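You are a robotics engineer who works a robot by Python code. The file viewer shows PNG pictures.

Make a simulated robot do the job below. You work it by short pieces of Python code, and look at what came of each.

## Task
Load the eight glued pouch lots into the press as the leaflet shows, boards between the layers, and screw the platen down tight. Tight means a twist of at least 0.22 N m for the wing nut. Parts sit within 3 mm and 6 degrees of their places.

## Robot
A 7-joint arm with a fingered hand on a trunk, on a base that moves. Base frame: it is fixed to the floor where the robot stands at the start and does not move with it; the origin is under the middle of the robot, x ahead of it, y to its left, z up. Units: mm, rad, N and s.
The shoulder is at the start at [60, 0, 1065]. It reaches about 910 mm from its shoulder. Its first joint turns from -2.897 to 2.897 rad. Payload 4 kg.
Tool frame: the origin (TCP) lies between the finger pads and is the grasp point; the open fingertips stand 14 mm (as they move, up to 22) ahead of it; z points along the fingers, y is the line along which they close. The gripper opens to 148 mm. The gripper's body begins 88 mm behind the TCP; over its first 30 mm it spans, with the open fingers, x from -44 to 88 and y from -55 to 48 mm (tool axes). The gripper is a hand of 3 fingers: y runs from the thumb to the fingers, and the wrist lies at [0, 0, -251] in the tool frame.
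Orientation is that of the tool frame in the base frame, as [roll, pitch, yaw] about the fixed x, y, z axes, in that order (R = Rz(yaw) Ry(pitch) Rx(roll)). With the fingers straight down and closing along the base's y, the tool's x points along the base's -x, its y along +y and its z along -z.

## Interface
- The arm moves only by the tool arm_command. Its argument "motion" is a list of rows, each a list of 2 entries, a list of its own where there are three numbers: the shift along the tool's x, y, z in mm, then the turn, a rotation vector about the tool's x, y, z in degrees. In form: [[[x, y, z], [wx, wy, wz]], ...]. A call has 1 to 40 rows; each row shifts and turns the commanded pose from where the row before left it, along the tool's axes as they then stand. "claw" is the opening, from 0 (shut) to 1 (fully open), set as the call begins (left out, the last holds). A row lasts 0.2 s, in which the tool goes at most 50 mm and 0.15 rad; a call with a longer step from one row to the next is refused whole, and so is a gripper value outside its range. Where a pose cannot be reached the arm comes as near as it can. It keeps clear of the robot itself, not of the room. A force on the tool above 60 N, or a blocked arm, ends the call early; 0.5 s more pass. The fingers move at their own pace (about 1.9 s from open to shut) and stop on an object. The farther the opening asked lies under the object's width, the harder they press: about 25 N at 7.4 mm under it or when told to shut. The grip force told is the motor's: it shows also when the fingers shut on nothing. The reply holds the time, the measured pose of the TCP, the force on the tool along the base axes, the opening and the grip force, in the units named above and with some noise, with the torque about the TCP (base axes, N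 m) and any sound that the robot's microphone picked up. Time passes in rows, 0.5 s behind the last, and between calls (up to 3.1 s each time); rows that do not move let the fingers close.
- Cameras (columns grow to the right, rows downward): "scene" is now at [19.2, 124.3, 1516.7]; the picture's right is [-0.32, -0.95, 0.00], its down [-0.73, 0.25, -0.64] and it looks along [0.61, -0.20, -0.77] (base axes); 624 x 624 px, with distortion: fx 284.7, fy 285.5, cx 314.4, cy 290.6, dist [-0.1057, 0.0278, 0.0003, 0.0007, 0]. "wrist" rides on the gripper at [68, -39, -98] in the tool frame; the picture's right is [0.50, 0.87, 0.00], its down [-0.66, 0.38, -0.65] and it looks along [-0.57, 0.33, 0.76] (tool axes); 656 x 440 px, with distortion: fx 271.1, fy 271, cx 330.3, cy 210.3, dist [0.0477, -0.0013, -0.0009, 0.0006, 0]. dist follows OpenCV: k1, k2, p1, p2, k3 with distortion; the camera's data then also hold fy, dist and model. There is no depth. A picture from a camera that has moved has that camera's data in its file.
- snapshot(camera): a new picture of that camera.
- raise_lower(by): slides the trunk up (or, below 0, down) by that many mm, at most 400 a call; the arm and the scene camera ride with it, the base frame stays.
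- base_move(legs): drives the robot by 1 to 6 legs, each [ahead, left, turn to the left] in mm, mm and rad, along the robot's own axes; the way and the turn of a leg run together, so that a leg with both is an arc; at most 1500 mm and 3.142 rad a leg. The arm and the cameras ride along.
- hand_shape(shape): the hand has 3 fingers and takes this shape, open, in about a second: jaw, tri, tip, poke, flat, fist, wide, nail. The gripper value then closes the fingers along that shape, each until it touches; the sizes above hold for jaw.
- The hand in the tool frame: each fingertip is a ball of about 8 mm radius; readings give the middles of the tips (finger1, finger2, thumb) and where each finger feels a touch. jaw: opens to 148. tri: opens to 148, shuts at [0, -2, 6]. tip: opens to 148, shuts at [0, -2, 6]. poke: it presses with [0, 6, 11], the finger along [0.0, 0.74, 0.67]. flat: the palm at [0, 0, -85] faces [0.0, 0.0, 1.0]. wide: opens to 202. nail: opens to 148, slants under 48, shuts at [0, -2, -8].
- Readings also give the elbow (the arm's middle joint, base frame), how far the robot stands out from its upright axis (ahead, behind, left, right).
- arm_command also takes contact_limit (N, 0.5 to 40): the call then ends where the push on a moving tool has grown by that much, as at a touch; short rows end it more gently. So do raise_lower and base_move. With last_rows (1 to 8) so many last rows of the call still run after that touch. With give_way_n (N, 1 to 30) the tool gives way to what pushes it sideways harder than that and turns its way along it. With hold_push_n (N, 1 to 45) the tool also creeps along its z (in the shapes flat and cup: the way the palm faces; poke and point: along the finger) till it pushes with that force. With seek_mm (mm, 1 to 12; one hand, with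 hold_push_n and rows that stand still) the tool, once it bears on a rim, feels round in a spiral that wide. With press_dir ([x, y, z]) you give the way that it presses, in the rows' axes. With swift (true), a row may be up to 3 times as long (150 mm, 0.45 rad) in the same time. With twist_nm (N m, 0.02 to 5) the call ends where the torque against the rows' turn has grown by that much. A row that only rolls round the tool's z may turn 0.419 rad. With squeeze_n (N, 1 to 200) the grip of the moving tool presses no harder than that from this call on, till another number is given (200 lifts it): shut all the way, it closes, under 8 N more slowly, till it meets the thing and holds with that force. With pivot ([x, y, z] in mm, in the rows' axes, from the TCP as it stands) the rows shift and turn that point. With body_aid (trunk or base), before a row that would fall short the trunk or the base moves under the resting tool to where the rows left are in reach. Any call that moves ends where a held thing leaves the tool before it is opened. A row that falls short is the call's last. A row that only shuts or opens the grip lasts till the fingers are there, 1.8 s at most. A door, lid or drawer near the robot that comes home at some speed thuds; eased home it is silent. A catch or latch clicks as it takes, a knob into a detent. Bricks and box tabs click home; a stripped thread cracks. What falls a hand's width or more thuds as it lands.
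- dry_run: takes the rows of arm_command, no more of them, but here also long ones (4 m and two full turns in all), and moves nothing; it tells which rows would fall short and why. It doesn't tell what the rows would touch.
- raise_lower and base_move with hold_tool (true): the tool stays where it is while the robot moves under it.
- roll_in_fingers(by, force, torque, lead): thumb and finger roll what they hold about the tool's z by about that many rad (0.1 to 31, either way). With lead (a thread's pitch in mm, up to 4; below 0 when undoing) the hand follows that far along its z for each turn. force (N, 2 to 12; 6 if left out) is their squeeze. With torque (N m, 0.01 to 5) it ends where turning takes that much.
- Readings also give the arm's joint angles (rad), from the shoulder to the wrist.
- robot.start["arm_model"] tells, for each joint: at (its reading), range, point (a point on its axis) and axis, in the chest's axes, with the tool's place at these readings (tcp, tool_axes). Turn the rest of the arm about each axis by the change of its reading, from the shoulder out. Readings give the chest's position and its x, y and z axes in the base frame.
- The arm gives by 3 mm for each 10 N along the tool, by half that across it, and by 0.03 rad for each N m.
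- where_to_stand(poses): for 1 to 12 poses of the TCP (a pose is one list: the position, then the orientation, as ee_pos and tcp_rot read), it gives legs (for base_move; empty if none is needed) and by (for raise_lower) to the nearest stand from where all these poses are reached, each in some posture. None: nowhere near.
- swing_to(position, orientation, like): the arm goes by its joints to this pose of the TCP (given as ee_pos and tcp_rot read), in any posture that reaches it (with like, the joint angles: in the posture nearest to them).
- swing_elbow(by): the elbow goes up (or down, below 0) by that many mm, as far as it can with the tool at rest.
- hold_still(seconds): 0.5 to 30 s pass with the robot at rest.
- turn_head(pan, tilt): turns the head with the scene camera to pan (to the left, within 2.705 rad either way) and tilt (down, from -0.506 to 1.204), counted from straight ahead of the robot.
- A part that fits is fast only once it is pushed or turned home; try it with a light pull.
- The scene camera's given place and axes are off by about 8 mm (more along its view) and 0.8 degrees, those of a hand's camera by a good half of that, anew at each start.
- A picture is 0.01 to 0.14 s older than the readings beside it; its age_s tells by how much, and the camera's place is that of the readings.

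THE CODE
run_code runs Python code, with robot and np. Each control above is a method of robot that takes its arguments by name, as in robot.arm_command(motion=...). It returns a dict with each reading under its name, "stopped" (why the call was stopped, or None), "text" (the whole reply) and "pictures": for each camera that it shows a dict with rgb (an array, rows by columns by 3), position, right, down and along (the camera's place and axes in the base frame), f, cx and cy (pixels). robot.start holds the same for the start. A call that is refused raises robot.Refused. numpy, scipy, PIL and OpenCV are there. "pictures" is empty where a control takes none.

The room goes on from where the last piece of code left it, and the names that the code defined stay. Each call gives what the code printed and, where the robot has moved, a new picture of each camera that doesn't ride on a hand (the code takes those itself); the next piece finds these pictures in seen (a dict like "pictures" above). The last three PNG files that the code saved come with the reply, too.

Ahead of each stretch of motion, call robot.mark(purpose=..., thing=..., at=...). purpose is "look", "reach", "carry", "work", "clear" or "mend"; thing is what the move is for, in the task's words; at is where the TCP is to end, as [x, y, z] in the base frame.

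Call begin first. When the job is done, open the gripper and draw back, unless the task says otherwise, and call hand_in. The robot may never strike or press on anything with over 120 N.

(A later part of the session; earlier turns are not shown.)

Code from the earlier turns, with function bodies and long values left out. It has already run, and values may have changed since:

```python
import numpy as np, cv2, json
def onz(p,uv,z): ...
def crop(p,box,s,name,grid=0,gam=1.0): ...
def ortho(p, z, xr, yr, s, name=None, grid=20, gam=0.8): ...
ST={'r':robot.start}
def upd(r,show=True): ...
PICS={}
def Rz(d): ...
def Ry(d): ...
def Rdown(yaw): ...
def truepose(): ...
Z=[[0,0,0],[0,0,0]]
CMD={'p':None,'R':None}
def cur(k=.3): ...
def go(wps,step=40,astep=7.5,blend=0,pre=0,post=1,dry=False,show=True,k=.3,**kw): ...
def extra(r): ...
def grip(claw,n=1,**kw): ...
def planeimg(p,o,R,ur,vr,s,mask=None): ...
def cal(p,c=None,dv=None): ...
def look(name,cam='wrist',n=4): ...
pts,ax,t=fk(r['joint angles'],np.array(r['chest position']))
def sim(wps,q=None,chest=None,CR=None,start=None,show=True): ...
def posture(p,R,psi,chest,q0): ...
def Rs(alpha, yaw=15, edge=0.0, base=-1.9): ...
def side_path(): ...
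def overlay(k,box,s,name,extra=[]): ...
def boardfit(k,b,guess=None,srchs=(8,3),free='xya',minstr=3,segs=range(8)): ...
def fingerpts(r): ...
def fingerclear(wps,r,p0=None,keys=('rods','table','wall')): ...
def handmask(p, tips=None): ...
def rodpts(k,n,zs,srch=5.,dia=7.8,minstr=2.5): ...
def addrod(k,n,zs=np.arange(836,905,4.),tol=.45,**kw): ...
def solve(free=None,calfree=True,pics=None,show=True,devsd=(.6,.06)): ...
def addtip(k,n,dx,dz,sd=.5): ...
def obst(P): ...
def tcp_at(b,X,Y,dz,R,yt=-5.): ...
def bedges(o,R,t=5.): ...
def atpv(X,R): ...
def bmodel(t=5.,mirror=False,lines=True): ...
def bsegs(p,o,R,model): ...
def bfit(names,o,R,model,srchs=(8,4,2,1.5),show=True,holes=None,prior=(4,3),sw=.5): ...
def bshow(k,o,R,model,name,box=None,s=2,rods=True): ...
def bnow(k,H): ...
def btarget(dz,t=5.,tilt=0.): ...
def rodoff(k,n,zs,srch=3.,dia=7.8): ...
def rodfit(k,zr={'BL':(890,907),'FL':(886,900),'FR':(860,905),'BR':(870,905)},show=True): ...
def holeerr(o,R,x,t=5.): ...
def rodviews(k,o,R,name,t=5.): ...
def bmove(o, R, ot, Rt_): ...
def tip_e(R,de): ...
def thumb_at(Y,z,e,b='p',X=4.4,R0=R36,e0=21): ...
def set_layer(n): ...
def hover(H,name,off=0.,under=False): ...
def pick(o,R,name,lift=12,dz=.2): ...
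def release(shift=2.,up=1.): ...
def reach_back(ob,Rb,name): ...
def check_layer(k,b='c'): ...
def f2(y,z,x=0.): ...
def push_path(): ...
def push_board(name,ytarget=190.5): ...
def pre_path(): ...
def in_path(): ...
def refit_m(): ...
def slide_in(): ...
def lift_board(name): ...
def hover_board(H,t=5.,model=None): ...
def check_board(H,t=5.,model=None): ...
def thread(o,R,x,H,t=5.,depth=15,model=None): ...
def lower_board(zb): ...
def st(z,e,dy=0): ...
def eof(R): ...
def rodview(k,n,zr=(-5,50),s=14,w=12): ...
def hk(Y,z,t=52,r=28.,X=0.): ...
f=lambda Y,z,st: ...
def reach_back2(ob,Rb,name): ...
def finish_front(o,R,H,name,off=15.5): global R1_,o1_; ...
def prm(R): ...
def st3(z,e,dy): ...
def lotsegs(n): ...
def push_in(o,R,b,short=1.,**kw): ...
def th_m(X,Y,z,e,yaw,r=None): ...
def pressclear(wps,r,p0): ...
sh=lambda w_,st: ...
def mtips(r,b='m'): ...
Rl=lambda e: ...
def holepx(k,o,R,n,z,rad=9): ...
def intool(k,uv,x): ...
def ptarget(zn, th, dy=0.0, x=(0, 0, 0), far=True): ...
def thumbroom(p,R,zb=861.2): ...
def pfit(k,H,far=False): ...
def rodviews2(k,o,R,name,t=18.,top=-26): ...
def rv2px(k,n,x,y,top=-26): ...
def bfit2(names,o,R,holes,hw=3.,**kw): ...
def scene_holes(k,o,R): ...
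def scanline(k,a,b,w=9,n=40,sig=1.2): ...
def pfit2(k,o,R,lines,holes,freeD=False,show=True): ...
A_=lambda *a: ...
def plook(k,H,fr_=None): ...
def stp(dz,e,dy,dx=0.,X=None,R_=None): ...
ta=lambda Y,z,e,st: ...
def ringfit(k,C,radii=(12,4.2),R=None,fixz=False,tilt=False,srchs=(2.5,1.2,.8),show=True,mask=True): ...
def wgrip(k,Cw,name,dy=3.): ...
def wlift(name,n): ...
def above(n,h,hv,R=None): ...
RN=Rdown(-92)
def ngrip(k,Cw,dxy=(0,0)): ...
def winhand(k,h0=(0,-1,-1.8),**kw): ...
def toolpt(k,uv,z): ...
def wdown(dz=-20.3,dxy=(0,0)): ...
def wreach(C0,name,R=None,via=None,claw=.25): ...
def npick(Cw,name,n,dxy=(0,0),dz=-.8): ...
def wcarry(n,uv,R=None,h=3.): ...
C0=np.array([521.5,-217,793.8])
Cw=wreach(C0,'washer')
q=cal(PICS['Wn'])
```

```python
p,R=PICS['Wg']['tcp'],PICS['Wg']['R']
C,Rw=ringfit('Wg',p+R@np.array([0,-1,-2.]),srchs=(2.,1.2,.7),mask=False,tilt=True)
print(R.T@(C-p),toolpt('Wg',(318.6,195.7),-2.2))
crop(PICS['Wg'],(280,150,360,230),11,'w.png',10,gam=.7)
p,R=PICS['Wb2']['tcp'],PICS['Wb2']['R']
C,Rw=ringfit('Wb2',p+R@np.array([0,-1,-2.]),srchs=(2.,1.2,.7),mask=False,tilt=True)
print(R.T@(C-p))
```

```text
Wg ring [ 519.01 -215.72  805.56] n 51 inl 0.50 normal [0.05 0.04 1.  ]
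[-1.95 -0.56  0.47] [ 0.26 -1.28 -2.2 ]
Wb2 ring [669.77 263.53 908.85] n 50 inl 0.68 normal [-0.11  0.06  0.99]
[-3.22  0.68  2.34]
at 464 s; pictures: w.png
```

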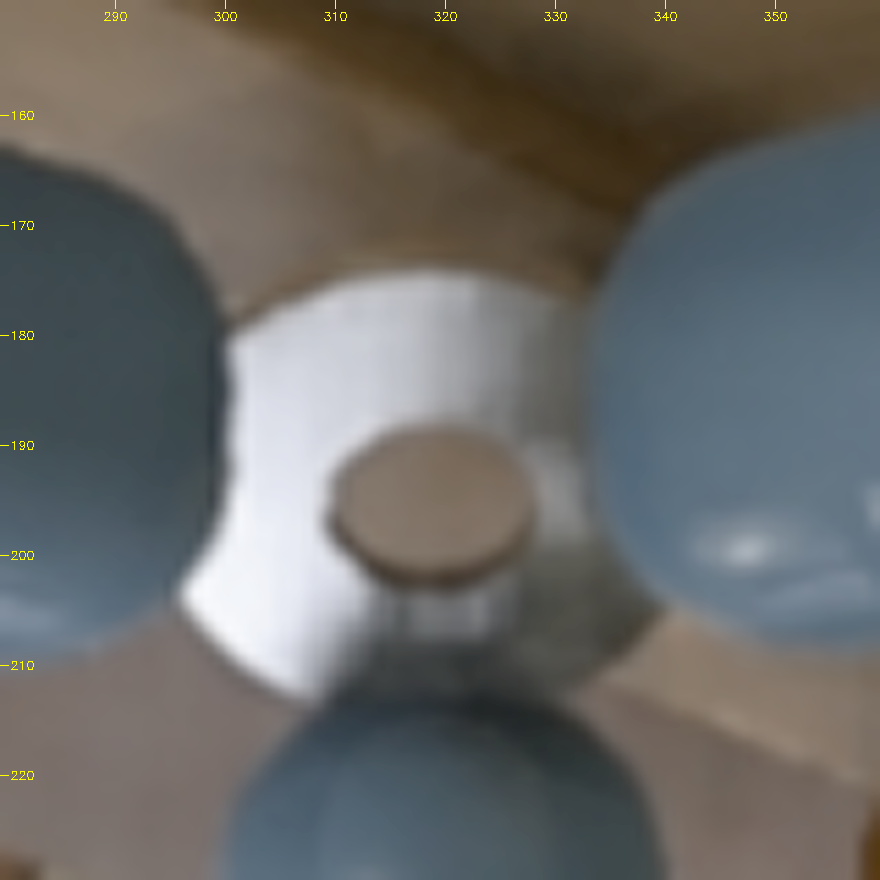

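```python
wcarry('BR',(318.6,195.7),h=4.5)
```

```text
[ 521. -216.  838.] clear 104 table err 0.0 q [-1.3  -0.1  -1.96  2.16 -0.11  0.94  1.02] elbow [ 289.  -53. 1249.]
[ 524. -188.  912.] clear 137 table err 0.0 q [-1.28  0.23 -2.06  2.06  0.21  1.2   0.74] elbow [ 317.   49. 1247.]
[ 548. -162.  935.] clear 132 ledge err 0.0 q [-1.31  0.26 -2.03  1.99  0.25  1.28  0.8 ] elbow [ 319.   62. 1244.]
[648. -48. 933.] clear 36 ledge err 0.0 q [-1.09  0.36 -1.48  1.8   0.37  1.32  1.12] elbow [ 357.   90. 1230.]
[663. -32. 924.] clear 21 ledge err 0.0 q [-1.04  0.4  -1.42  1.78  0.41  1.32  1.13] elbow [ 370.  101. 1223.]
[663. -32. 915.] clear 23 ledge err 0.2 q [-1.03  0.41 -1.41  1.8   0.42  1.3   1.13] elbow [ 372.  103. 1221.]
pos [660.9 -30.6 914.1] rpy [-3.141, -0.003, -0.028] F [-0.2, -0.5, 0.2] T [0.02, -0.03, 0.0] w 17.6 g 5.3 stop None
  true [662.63 -30.55 915.07] err [-0.36  1.42 -0.41] [ 0.04 -0.25  0.35] rows 20
  > mean force: [0.15, 0.15, -0.28]
  > touch: [[9.3, 7.8, 0.5], [-8.6, 6.2, -0.6], [0.7, -13.0, -1.8]]
  > joints allow a turn about the tool's z of: [2.443, -4.363]
at 468 s; pictures: scene, w.png
```

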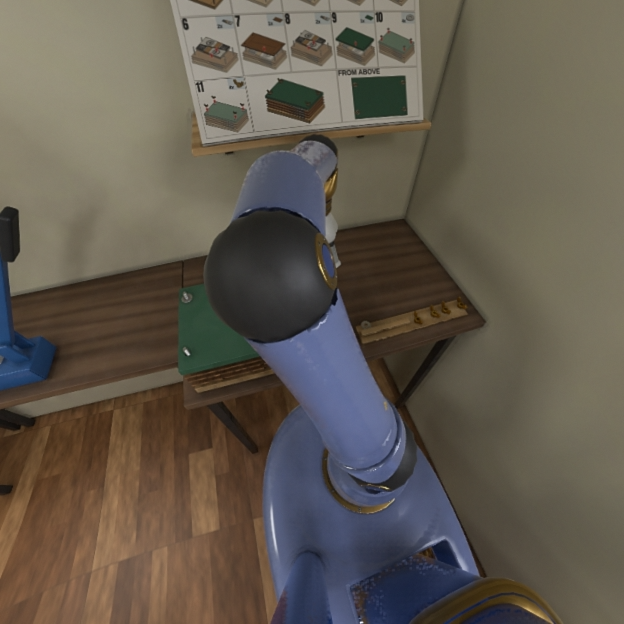

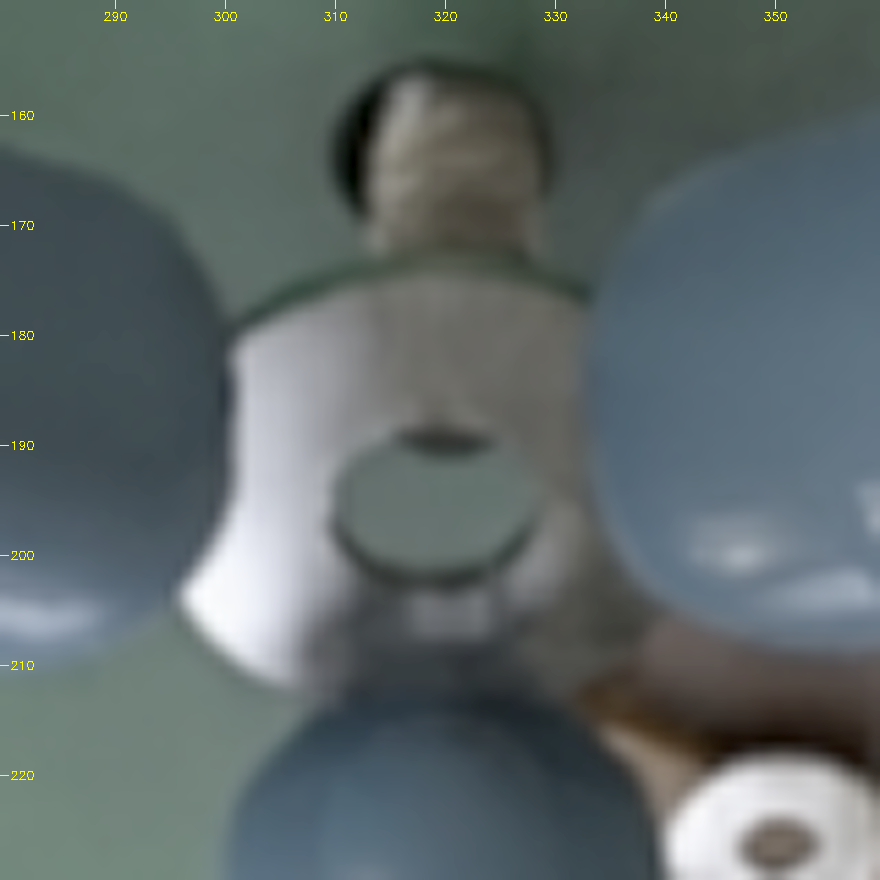

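```python
for z in (-.5,.2,1): print('BL',z,toolpt('Wb2',(319.8,192.3),z)-toolpt('Wb2',(318.1,196.8),-2.2))
for z in (2.5,3.4,4.2): print('BR',z,toolpt('Wb',(320.3,186.5),z)-toolpt('Wb',(318.6,195.7),-2.2))
print(np.mean([truepose()[0] for i in range(8)],axis=0))
```

```text
BL -0.5 [1.57 0.02 1.7 ]
BL 0.2 [1.09 0.25 2.4 ]
BL 1 [0.55 0.52 3.2 ]
BR 2.5 [ 2.01 -0.3   4.7 ]
BR 3.4 [ 1.42 -0.01  5.6 ]
BR 4.2 [0.89 0.24 6.4 ]
[662.63 -30.55 915.07]
at 468 s; pictures: none, as the robot has not moved
```

```python
r=wdown(dz=-21,dxy=(1.1,0))
look('Wd',n=6);crop(PICS['Wd'],(260,140,380,260),7,'w.png',10,gam=.7)
```

```text
pos [663.1 -30.1 893.2] rpy [-3.139, -0.003, -0.028] F [-0.8, -0.6, -0.1] T [0.0, 0.0, 0.0] w 17.8 g 4.7 stop None
  true [663.31 -30.91 893.21] err [-0.78  1.07 -1.27] [ 0.12 -0.1   0.43] rows 7
  > touch: [[8.9, 8.0, -0.2], [-7.9, 6.3, -1.3], [0.6, -12.8, -0.8]]
  > joints allow a turn about the tool's z of: [2.443, -4.363]
at 470 s; pictures: scene, w.png
```

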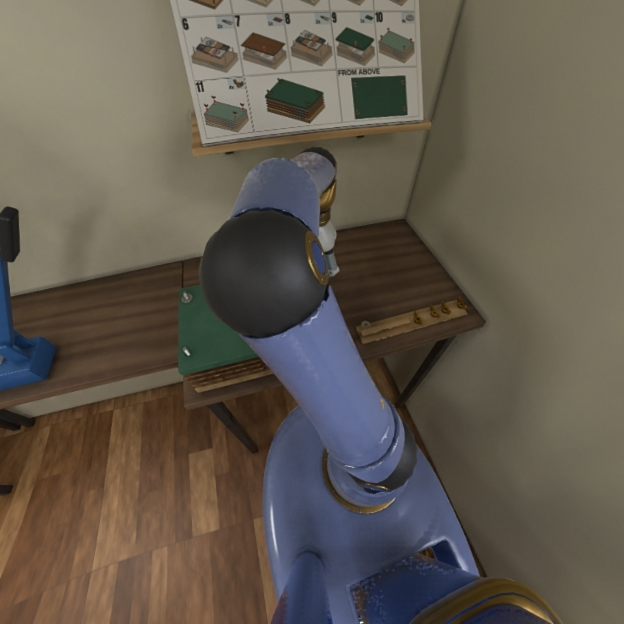

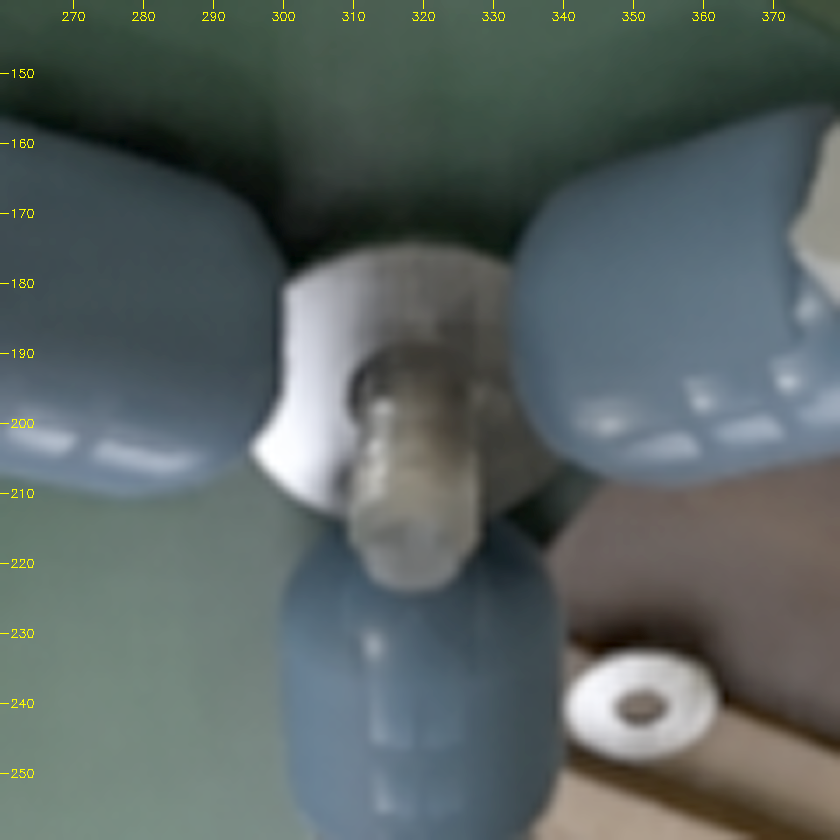

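```python
q=cal(PICS['Wd']);print(onz(q,[[351,240.5]],787.3))
RF=Rdown(-180)
p,_=cur(0)
wps=[(p+[0,0,12],None,12),(p+[0,0,31],None,20),(np.array([610,-95,926.]),Rdown(-130)),(np.array([560,-126,880.]),Rdown(-168)),(np.array([550,-125,835.]),RF),(np.array([549,-124,805.]),None,20)]
sim(wps)
for key in obst(np.zeros((1,3))).keys(): print(key,fingerclear(wps[1:],22,keys=(key,),p0=(p+[0,0,31],RN)))
```

```text
[[ 546.51 -124.48  787.3 ]]
[664. -32. 906.] clear 22 ledge err 0.0 q [-1.02  0.42 -1.39  1.82  0.44  1.27  1.11] elbow [ 374.  104. 1220.]
[664. -32. 925.] clear 21 ledge err 0.2 q [-1.04  0.4  -1.41  1.77  0.41  1.32  1.13] elbow [ 370.  100. 1223.]
[610. -95. 926.] clear 25 ledge err 0.1 q [-1.12  0.45 -1.74  1.91  0.46  1.33  1.52] elbow [ 363.  113. 1221.]
[ 560. -126.  880.] clear 76 ledge err 0.1 q [-1.06  0.61 -1.87  2.13  0.61  1.27  1.86] elbow [ 390.  143. 1198.]
[ 550. -125.  835.] clear 61 rods err 0.3 q [-1.    0.67 -1.79  2.25  0.71  1.18  1.97] elbow [ 409.  151. 1185.]
[ 549. -124.  805.] clear 53 rods err 0.3 q [-0.95  0.67 -1.7   2.3   0.77  1.09  1.94] elbow [ 418.  146. 1182.]
ledge [(137, 'ledge'), (137, 'ledge'), (159, 'ledge'), (218, 'ledge'), (261, 'ledge')]
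leaf [(156, 'leaf'), (156, 'leaf'), (181, 'leaf'), (240, 'leaf'), (283, 'leaf')]
wall [(209, 'wall'), (209, 'wall'), (273, 'wall'), (305, 'wall'), (314, 'wall')]
rwall [(386, 'rwall'), (304, 'rwall'), (272, 'rwall'), (272, 'rwall'), (277, 'rwall')]
lever [(435, 'lever'), (435, 'lever'), (504, 'lever'), (562, 'lever'), (575, 'lever')]
sealer [(608, 'sealer'), (608, 'sealer'), (682, 'sealer'), (710, 'sealer'), (709, 'sealer')]
table [(126, 'table'), (126, 'table'), (80, 'table'), (36, 'table'), (6, 'table')]
rods [(9, 'rods'), (0, 'rods'), (40, 'rods'), (42, 'rods'), (41, 'rods')]
base [(107, 'base'), (107, 'base'), (87, 'base'), (55, 'base'), (41, 'base')]
at 470 s; pictures: none, as the robot has not moved
```

```python
robot.mark(purpose='clear',thing='washer',at=(p+[0,0,31]).tolist())
grip(.25,n=2)
r=go(wps[:2],k=0,post=0,show=False)
look('Wc',n=3);crop(PICS['Wc'],(250,110,390,250),5,'w2.png',10,gam=.7)
robot.mark(purpose='reach',thing='washer',at=[549,-124,785.5])
r=go(wps[2:],step=32,blend=1,post=2,claw=.19)
look('Wn',n=6);crop(PICS['Wn'],(230,100,410,260),5,'w.png',10,gam=.7)
Cw,_=ringfit('Wn',[545.5,-124.3,787.3],mask=False,srchs=(3,1.5,.8));print(r['fingertips'])
```

```text
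pos [663.2 -30.2 893.4] rpy [-3.141, -0.003, -0.028] F [-0.6, -0.7, 0.2] T [0.01, 0.04, 0.02] w 37.3 g 0.1 stop None
  tips [[23.4, 14.9, -7.6], [-23.3, 12.7, -8.0], [0.1, -26.2, -8.3]]
  > mean force: [0.07, -0.06, -0.02]
  > joints allow a turn about the tool's z of: [2.443, -4.363]
  > joints allow a turn about the tool's z of: [2.443, -4.363]
pos [ 547.5 -123.4  804.6] rpy [3.139, 0.0, -1.567] F [-0.2, 0.2, 0.6] T [0.02, 0.01, -0.01] w 27.3 g 0.0 stop None
  true [ 546.96 -123.07  804.35] err [-2.04  0.93 -0.65] [0.03 0.01 0.18] rows 18
  > mean force: [0.33, -0.08, -0.66]
  > joints allow a turn about the tool's z of: [1.571, -5.585]
Wn ring [ 546.05 -124.7   787.84] n 83 inl 0.63 normal [0. 0. 1.]
[[18.9, 10.8, -7.3], [-19.0, 11.5, -8.1], [-0.3, -22.1, -7.9]]
at 476 s; pictures: scene, w2.png, w.png
```

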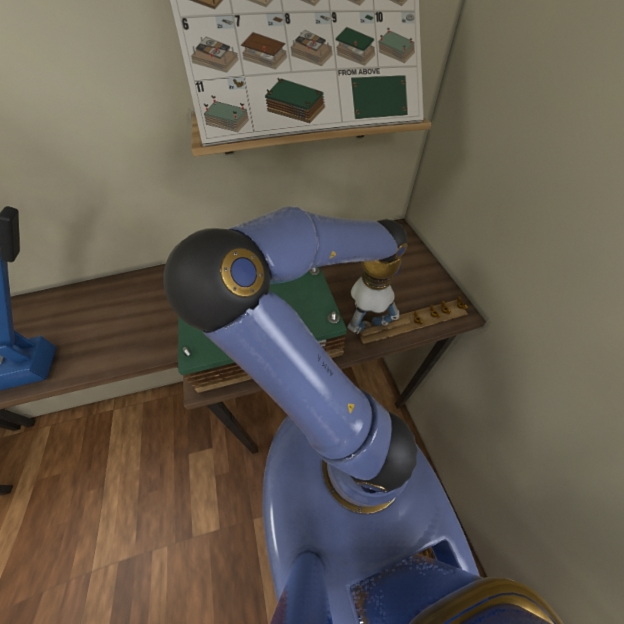

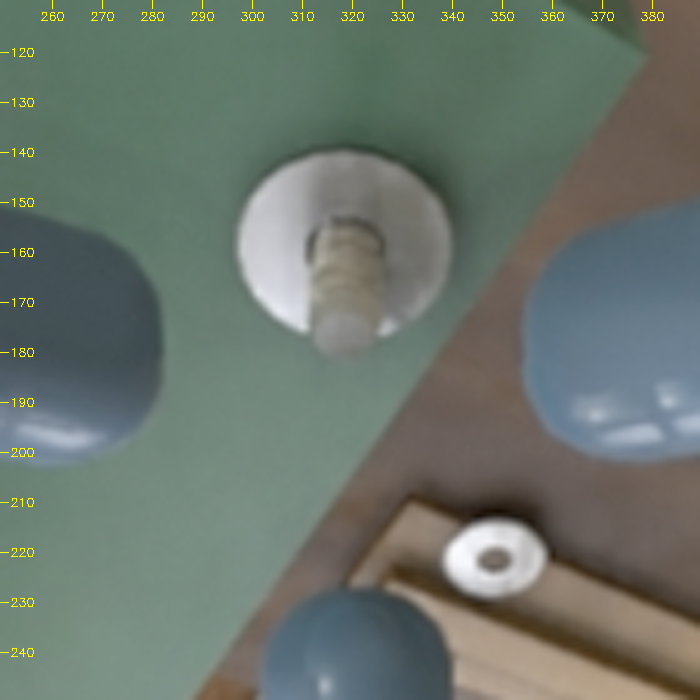

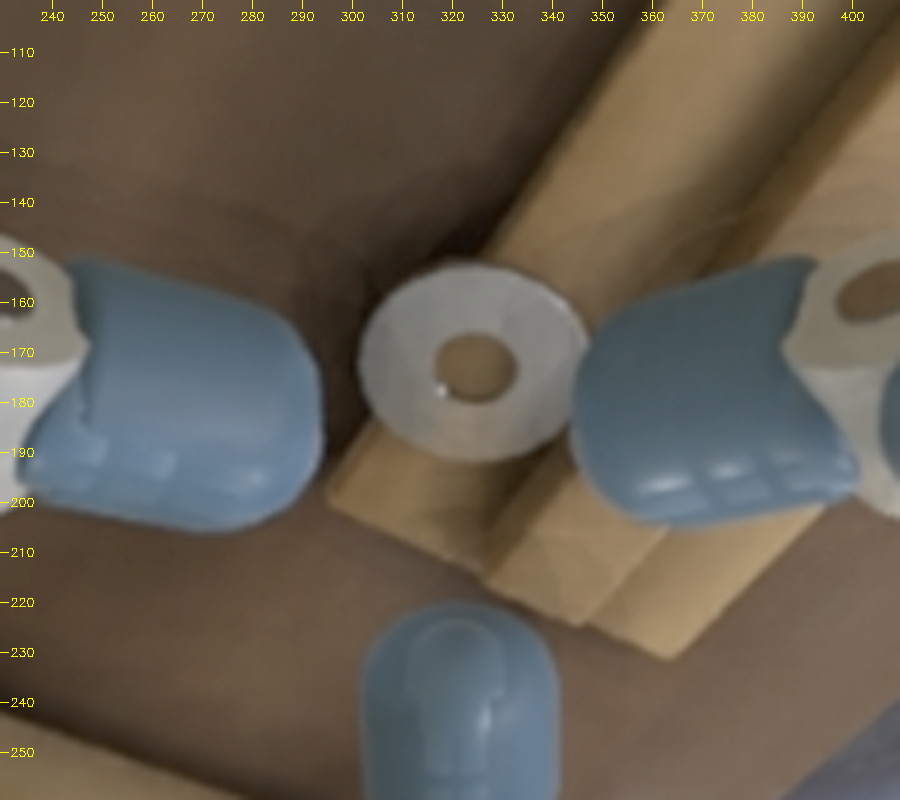

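```python
q=cal(PICS['Wn']);crop(PICS['Wn'],(310,90,420,240),6.5,'w.png',10,gam=.7)
print('ridge top',onz(q,[[326.5,217],[345,194],[380,152],[409,118]],791.5))
print('ridge foot',onz(q,[[326,213],[340,190],[372,150],[409,104]],785.5))
print('strip edge',onz(q,[[295,199],[327,151],[363,100]],785.5))
print(PICS['Wn']['tcp'],CMD['p'],Cw)
ortho(q,785.5,(500,570),(-170,-85),10,'w2.png',grid=10)
```

```text
ridge top [[ 531.8  -101.21  791.5 ]
 [ 531.32 -120.74  791.5 ]
 [ 530.11 -150.27  791.5 ]
 [ 529.08 -169.58  791.5 ]]
ridge foot [[ 531.01  -99.08  785.5 ]
 [ 532.57 -117.94  785.5 ]
 [ 531.51 -146.94  785.5 ]
 [ 530.46 -173.1   785.5 ]]
strip edge [[ 551.68  -99.69  785.5 ]
 [ 550.68 -135.46  785.5 ]
 [ 549.04 -164.67  785.5 ]]
[ 546.96 -123.07  804.35] [ 549. -124.  805.] [ 546.05 -124.7   787.84]
at 476 s; pictures: w.png, w2.png
```

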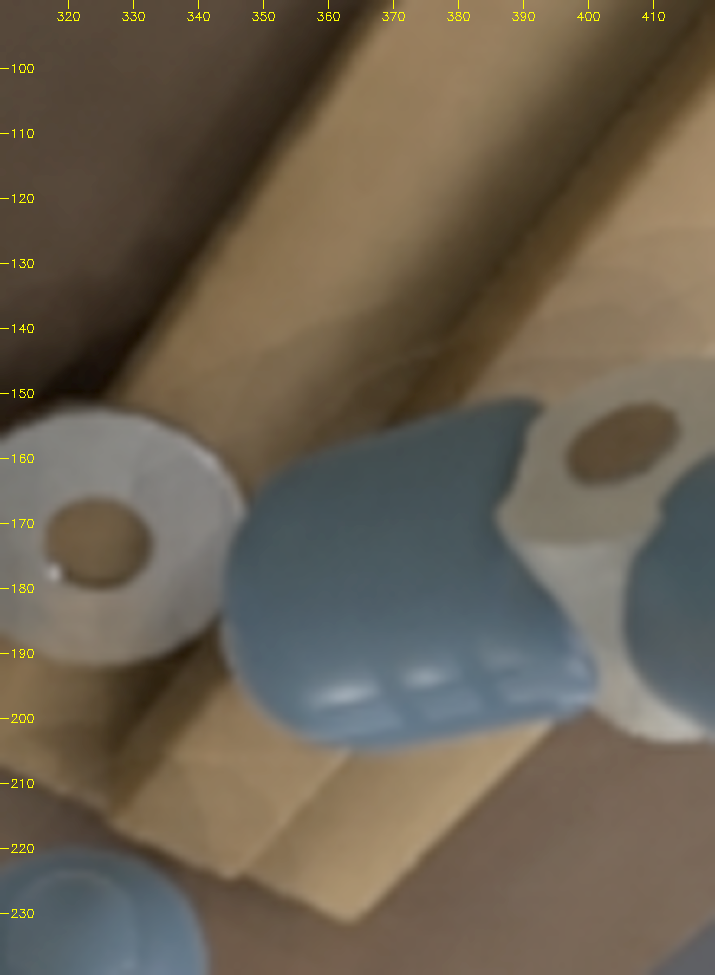

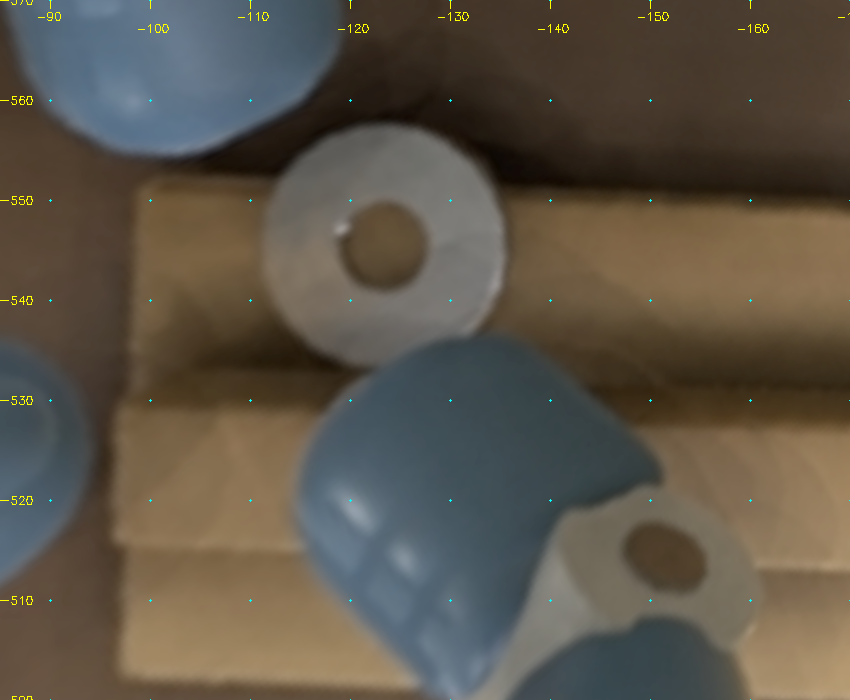

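```python
off=CMD['p']-PICS['Wn']['tcp'];Rt=Ry(2)@Rdown(-182)
print(Rt@[0,-22,0])
P=np.array([550.8,-124.9,787.0])+off
r=go([(P+[0,0,7],Rt,7),(P,None,4)],k=0,post=0,contact_limit=3)
r=upd(robot.arm_command(motion=[Z]*5,hold_push_n=3));CMD['p']=None
print(r.get('touch'),r['fingertips']);extra(r)
look('Wg0',n=6);crop(PICS['Wg0'],(260,140,380,250),7,'w.png',10,gam=.7)
```

```text
[21.97 -0.77 -0.77]
pos [ 552.3 -124.1  787.7] rpy [3.107, 0.001, -1.604] F [0.3, -0.6, 0.7] T [-0.03, 0.06, 0.04] w 27.3 g 0.0 stop None
  true [ 552.02 -124.16  788.62] err [-0.82  1.66  0.96] [ 0.09 -0.04  0.05] rows 4
  > touch: [[27.4, 18.7, -4.1], -, -]
  > joints allow a turn about the tool's z of: [1.396, -5.585]
pos [ 551.9 -125.4  786.7] rpy [3.107, -0.001, -1.604] F [0.0, 0.2, 3.0] T [-0.06, 0.07, 0.05] w 27.1 g 0.0 stop None
[[26.5, 19.6, -4.9], None, None] [[18.5, 11.2, -9.0], [-19.0, 11.5, -8.1], [-0.3, -22.1, -7.9]]
  > mean force: [1.06, 0.03, 2.13]
  > touch: [[26.5, 19.6, -4.9], -, -]
  > joints allow a turn about the tool's z of: [1.396, -5.585]
at 478 s; pictures: scene, w.png
```

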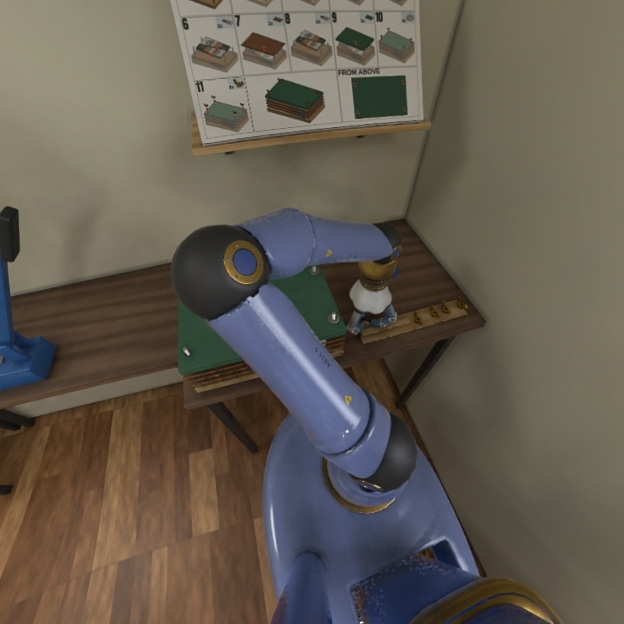

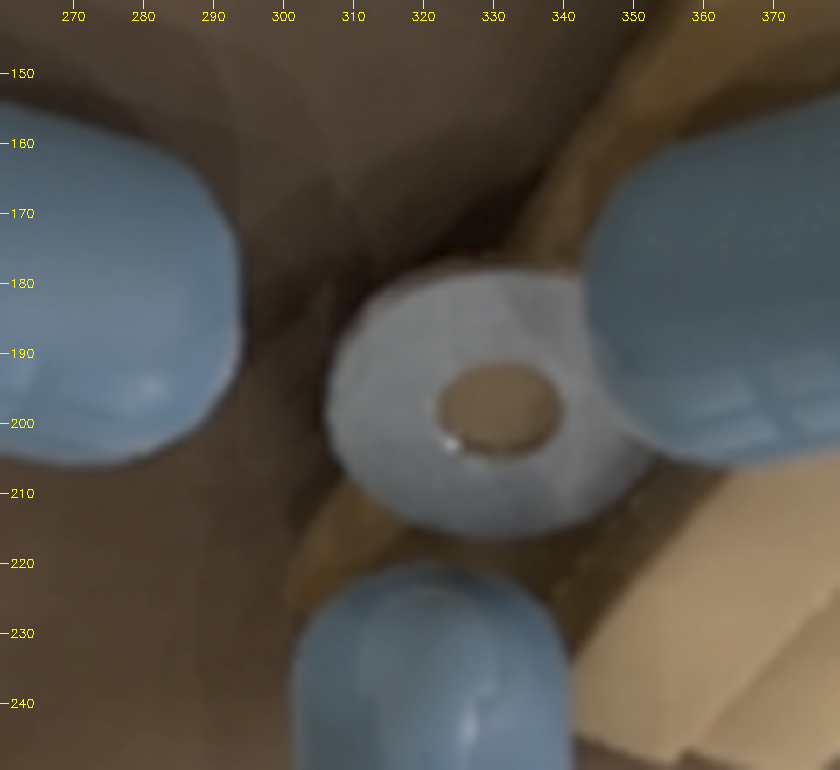

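```python
k='Wg0';p,R=PICS[k]['tcp'],PICS[k]['R']
C,Rw=ringfit(k,p+R@np.array([0,5,-1.]),srchs=(2.5,1.2,.7),mask=False,tilt=True);print(R.T@(C-p),p)
for z in (0,-1,-2): 
    w_=toolpt(k,(331,198),z);print(z,w_,[np.linalg.norm(np.array(t[:2])-w_[:2]).round(1) for t in r['fingertips']])
q=cal(PICS[k])
print('ridge top',onz(q,[[341,234],[365,205]],791.5),'strip edge',onz(q,[[300.5,224],[333,176]],785.5))
print(p+R@np.array([26.5,19.6,-4.9]),[p+R@np.array([t[0],t[1],t[2]+8]) for t in r['fingertips']])
```

```text
Wg0 ring [ 546.11 -125.64  787.15] n 74 inl 0.71 normal [-0.02  0.01  1.  ]
[ 0.53  5.4  -0.36] [ 551.51 -125.29  786.6 ]
0 [0.41 5.34 0.  ] [np.float64(19.0), np.float64(20.4), np.float64(27.4)]
-1 [ 1.09  4.94 -1.  ] [np.float64(18.5), np.float64(21.1), np.float64(27.1)]
-2 [ 1.78  4.55 -2.  ] [np.float64(18.0), np.float64(21.9), np.float64(26.7)]
ridge top [[ 532.15 -109.68  791.5 ]
 [ 531.64 -132.13  791.5 ]] strip edge [[ 551.9  -101.71  785.5 ]
 [ 550.84 -136.5   785.5 ]]
[ 531.21 -151.12  792.23] [array([ 539.73, -143.4 ,  788.03]), array([ 540.66, -105.92,  787.07]), array([ 573.59, -125.73,  785.73])]
at 478 s; pictures: none, as the robot has not moved
```

```python
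r=upd(robot.arm_command(motion=[Z]*6,hold_push_n=4.5));CMD['p']=None
print(r.get('touch'),r['fingertips']);extra(r)
look('Wg0',n=6);crop(PICS['Wg0'],(260,140,380,250),7,'w.png',10,gam=.7)
k='Wg0';p,R=PICS[k]['tcp'],PICS[k]['R']
C,Rw=ringfit(k,p+R@np.array([0,5,-1.]),srchs=(2.5,1.2,.7),mask=False,tilt=True);print(R.T@(C-p),p)
```

```text
pos [ 551.8 -125.5  786.7] rpy [3.106, -0.003, -1.602] F [1.9, 1.5, 4.1] T [-0.14, 0.09, 0.05] w 27.0 g 0.0 stop None
[[27.4, 18.5, -5.1], [-21.6, 19.1, -5.1], None] [[19.0, 9.8, -8.0], [-19.0, 11.5, -8.1], [-0.3, -22.1, -7.9]]
  > mean force: [1.62, 0.23, 3.85]
  > touch: [[27.4, 18.5, -5.1], [-21.6, 19.1, -5.1], -]
  > joints allow a turn about the tool's z of: [1.396, -5.585]
Wg0 ring [ 545.79 -125.12  786.43] n 73 inl 0.66 normal [-0.02  0.    1.  ]
[-0.09  5.56  0.39] [ 551.36 -125.39  786.62]
at 480 s; pictures: scene, w.png
```

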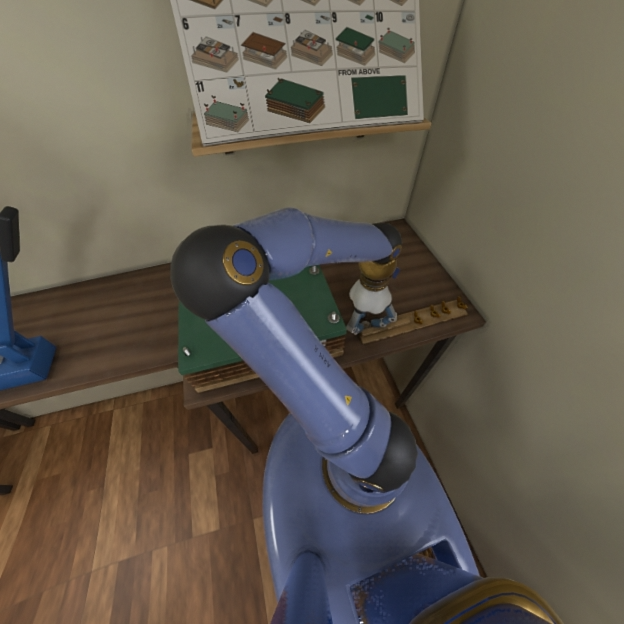

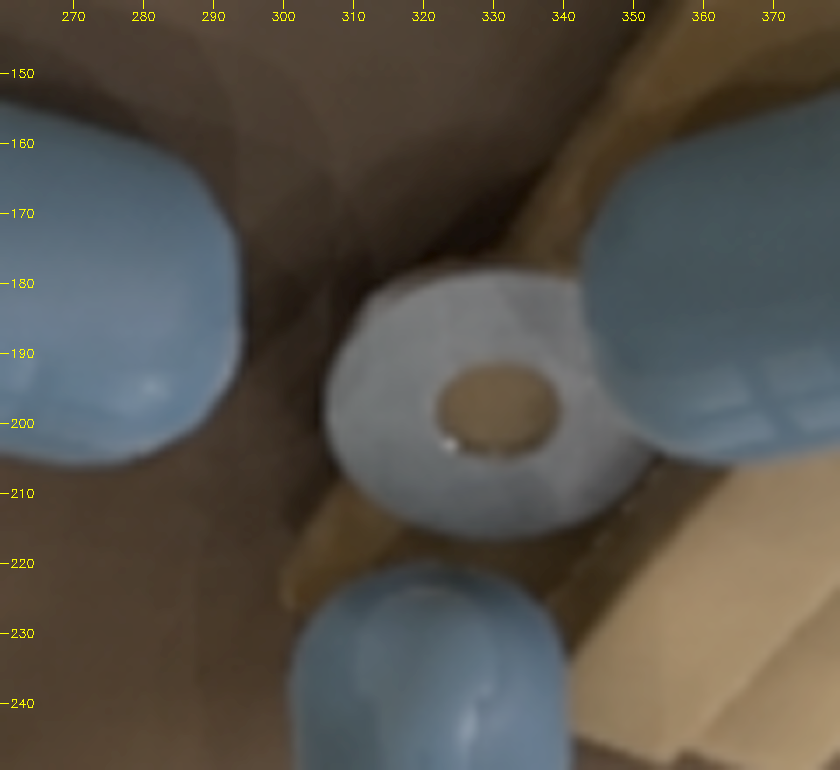

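```python
r=upd(robot.arm_command(motion=[Z]*5,hold_push_n=3.5,claw=0,squeeze_n=5));print(r['fingertips'],r.get('touch'));CMD['p']=None
look('Wg1',n=6);crop(PICS['Wg1'],(260,140,380,250),7,'w.png',10,gam=.7)
```

```text
pos [ 551.4 -125.4  786.5] rpy [3.109, 0.0, -1.604] F [-0.4, -0.1, 4.2] T [-0.02, -0.02, -0.03] w 0.0 g 5.1 stop None
[[7.1, 4.3, -8.0], [-6.3, 3.8, -8.7], [-0.4, -7.3, -7.9]] None
at 482 s; pictures: scene, w.png
```

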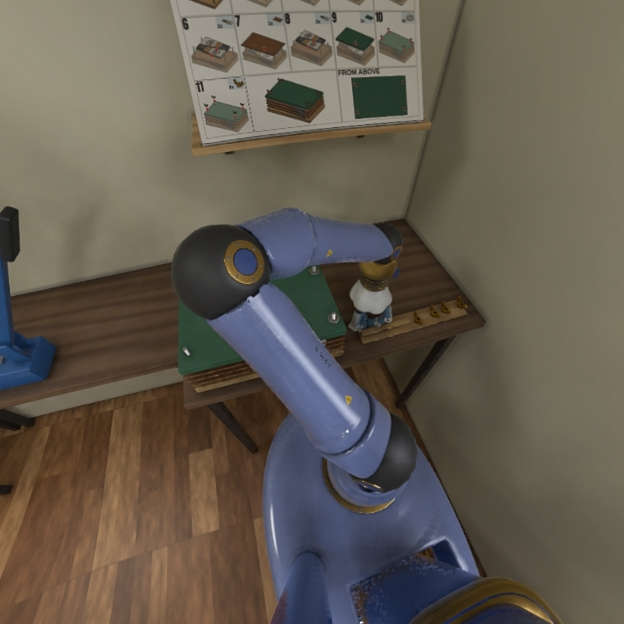

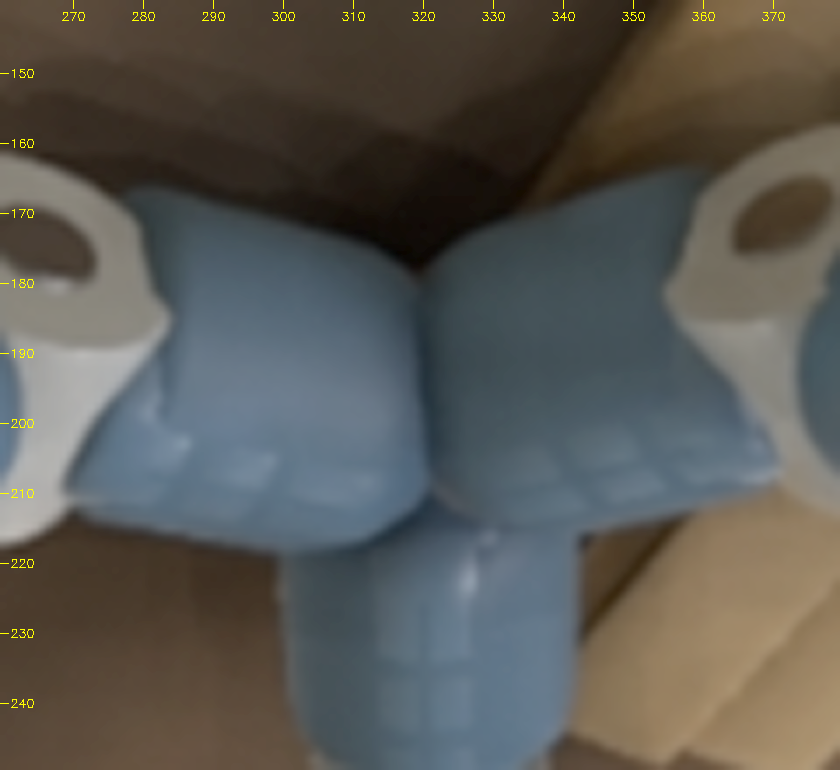

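```python
print(ST['r']['text'])
crop(PICS['Wg1'],(200,100,440,320),4,'w.png',20,gam=.5)
look('S',cam='scene',n=6);crop(PICS['S'],(340,290,420,360),11,'s.png',10,gam=.7)
```

```text
clock: 482.4
ee_pos: [551.4, -125.4, 786.5]
tcp_rot: [3.109, 0.0, -1.604]
wrist_force: [-0.4, -0.1, 4.2]
mean force: [0.13, 0.35, 2.69]
wrist_torque: [-0.02, -0.02, -0.03]
width: 0.0
gripper_force: 5.1
shape: nail
fingertips: [[7.1, 4.3, -8.0], [-6.3, 3.8, -8.7], [-0.4, -7.3, -7.9]]
joint angles: [-0.873, 0.705, -1.606, 2.286, 0.796, 1.08, 1.962]
elbow: [436.1, 142.8, 1171.6]
joints allow a turn about the tool's z of: [1.396, -5.585]
trunk travel left (down, up): [-350.0, 240.0]
robot x, y, heading: [204.9, 1.4, -0.004]
stands out: [407.0, 323.0, 317.0, 264.0]
chest position: [208.7, 0.8, 914.9]
chest axes: [[1.0, -0.0002, 0.0001], [0.0002, 1.0, -0.0001], [-0.0001, 0.0001, 1.0]]
head pan, tilt: [-0.325, 0.876]
at 482 s; pictures: w.png, s.png
```

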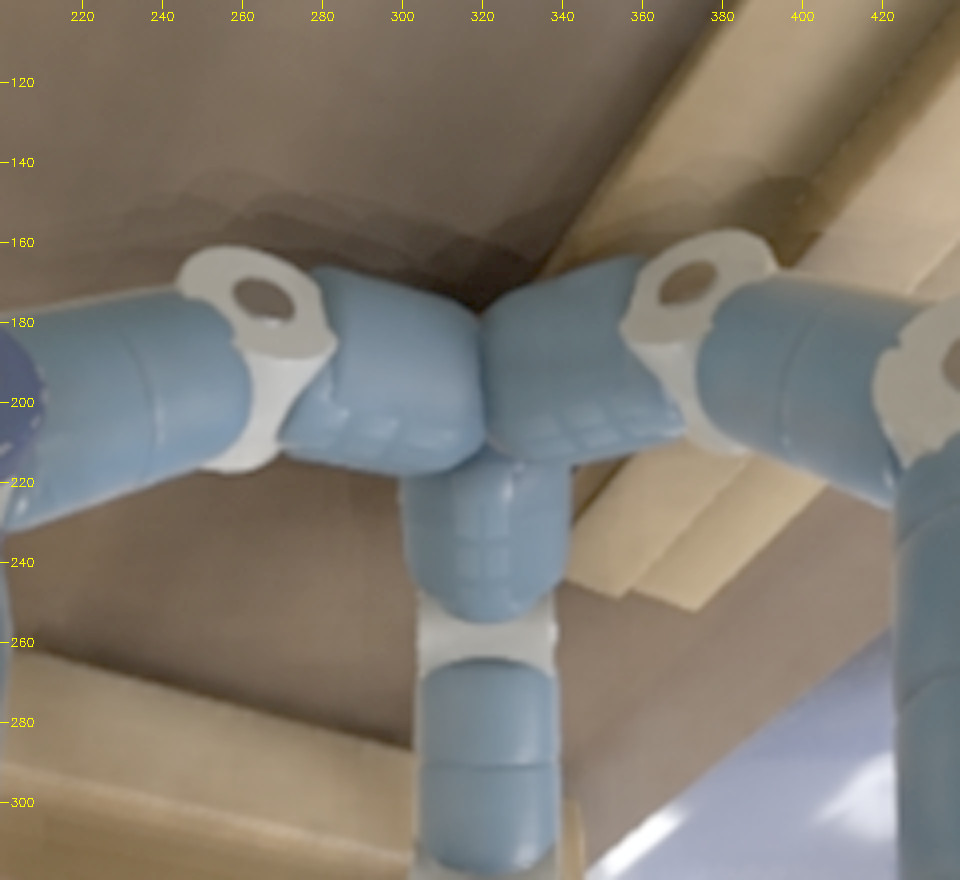

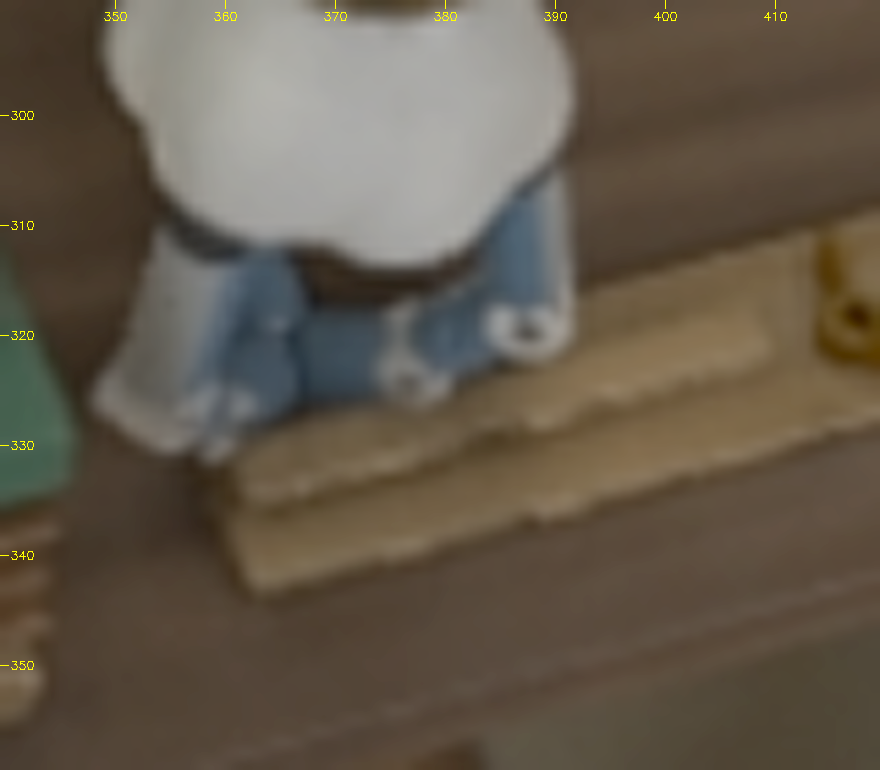

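```python
p,R=cur(0)
robot.mark(purpose='mend',thing='washer',at=(p+[0,0,18]).tolist())
r=go([(p+[0,0,8],None,8)],k=0,post=0)
r=go([(p+[0,0,18],None,5)],k=0,post=1,claw=.25)
look('Wn',n=6);crop(PICS['Wn'],(230,100,410,260),5,'w.png',10,gam=.7)
```

```text
pos [ 548.6 -124.2  793.5] rpy [3.109, 0.0, -1.604] F [0.5, -0.1, 1.2] T [0.06, 0.0, -0.01] w 0.0 g 5.4 stop None
  true [ 549.33 -124.59  794.68] err [-1.52  0.61  0.03] [-0.03 -0.04 -0.1 ] rows 1
  > joints allow a turn about the tool's z of: [1.396, -5.585]
pos [ 551.  -125.7  802.9] rpy [3.107, 0.001, -1.603] F [0.0, 0.1, -0.3] T [-0.03, 0.0, -0.01] w 34.5 g 0.0 stop None
  true [ 551.12 -124.74  803.39] err [ 0.27  0.47 -1.25] [-0.04  0.01 -0.06] rows 3
  > joints allow a turn about the tool's z of: [1.571, -5.585]
at 484 s; pictures: scene, w.png
```

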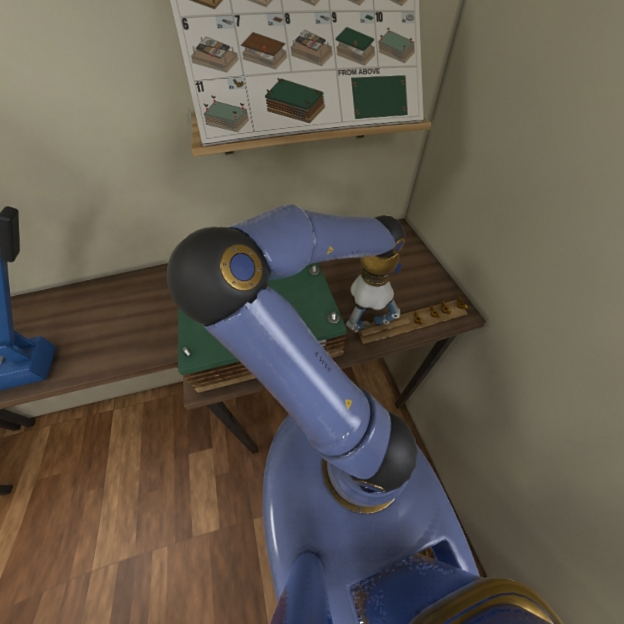

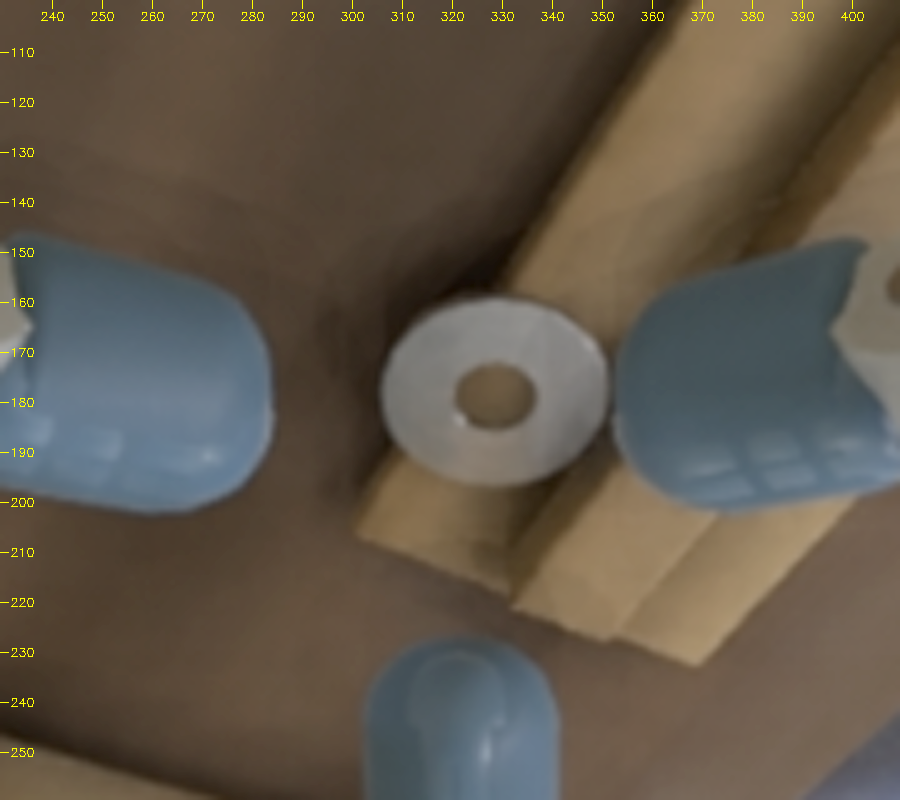

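```python
Cw,_=ringfit('Wn',[546,-124.7,787.3],mask=False,srchs=(3,1.5,.8),tilt=True)
Cw,_=ringfit('Wn',[546,-124.7,787.3],mask=False,srchs=(3,1.5,.8))
q=cal(PICS['Wn']);crop(PICS['Wn'],(290,130,400,240),8,'w.png',10,gam=.7)
print(onz(q,[[328.6,178.7]],787.2))
print('ridge top',onz(q,[[332,221],[353,193]],792.3))
print('strip edge',onz(q,[[301,206],[330,157],[367,100]],785.4))
print(PICS['Wn']['tcp'],PICS['Wn']['ee'][0],ST['r']['fingertips'])
```

```text
Wn ring [ 545.91 -123.69  786.32] n 90 inl 0.63 normal [-0.01 -0.01  1.  ]
Wn ring [ 545.98 -123.83  786.53] n 90 inl 0.66 normal [0. 0. 1.]
[[ 546.29 -124.42  787.2 ]]
ridge top [[ 532.61 -101.95  792.3 ]
 [ 532.24 -125.1   792.3 ]]
strip edge [[ 551.19  -99.04  785.4 ]
 [ 551.12 -135.4   785.4 ]
 [ 549.73 -167.39  785.4 ]]
[ 551.12 -124.74  803.39] [ 551.  -125.7  802.9] [[21.7, 13.5, -8.2], [-22.4, 13.2, -7.9], [0.7, -25.1, -7.6]]
at 484 s; pictures: w.png
```

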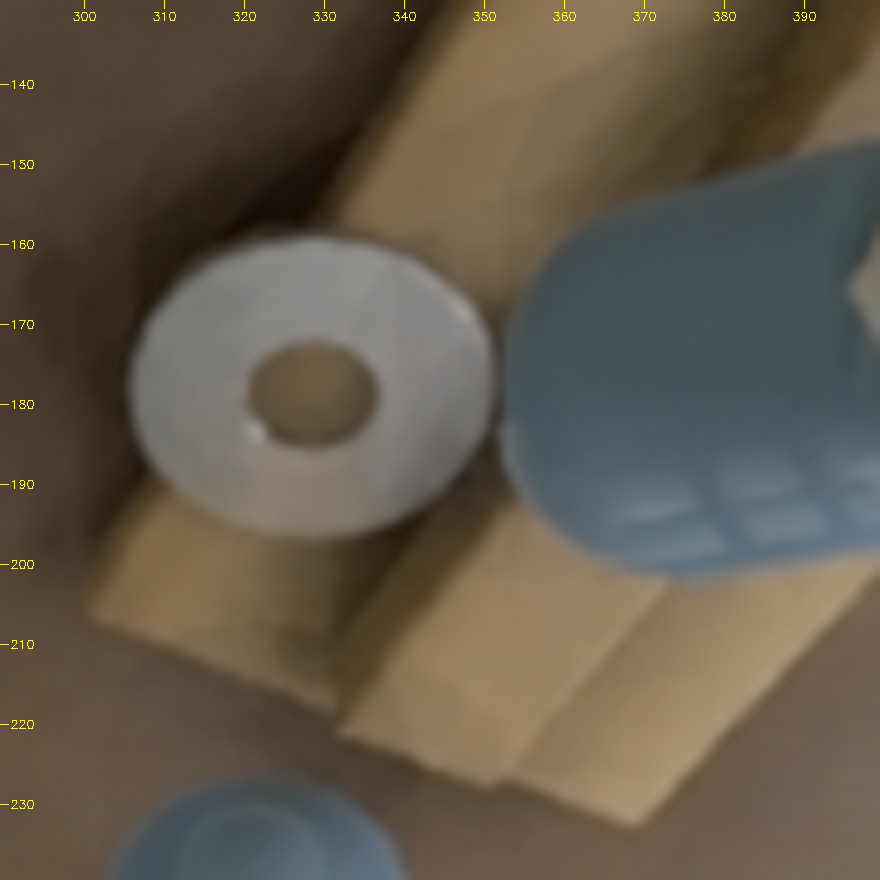

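```python
import matplotlib; matplotlib.use('Agg'); import matplotlib.pyplot as plt
fig,ax=plt.subplots(2,1,figsize=(10,8))
for k,yr,a in [('Wn',(-175,-155),ax[0]),('Wn',(-111,-103),ax[0]),('Wn1',(-195,-170),ax[1]),('Wd',(-160,-145),ax[1])]:
    q=cal(PICS[k]);o=np.array([0,-125,784.8])
    R_=Rz(-2.0);im=planeimg(q,np.array([532,-125,784.8]),R_,(-22,28),(yr[0]+125,yr[1]+125),10).astype(float).mean((0,2))
    a.plot(532+np.arange(-22,28,.1),im,label=k+str(yr));print(k,q['position'])
for a in ax: a.legend();a.grid();a.set_xticks(range(510,561,2))
plt.savefig('p.png',dpi=100)
```

```text
Traceback (most recent call last):
  File "code216", line 1, in <module>
    import matplotlib; matplotlib.use('Agg'); import matplotlib.pyplot as plt
    ^^^^^^^^^^^^^^^^^
ModuleNotFoundError: No module named 'matplotlib'
at 484 s; pictures: none, as the robot has not moved
```

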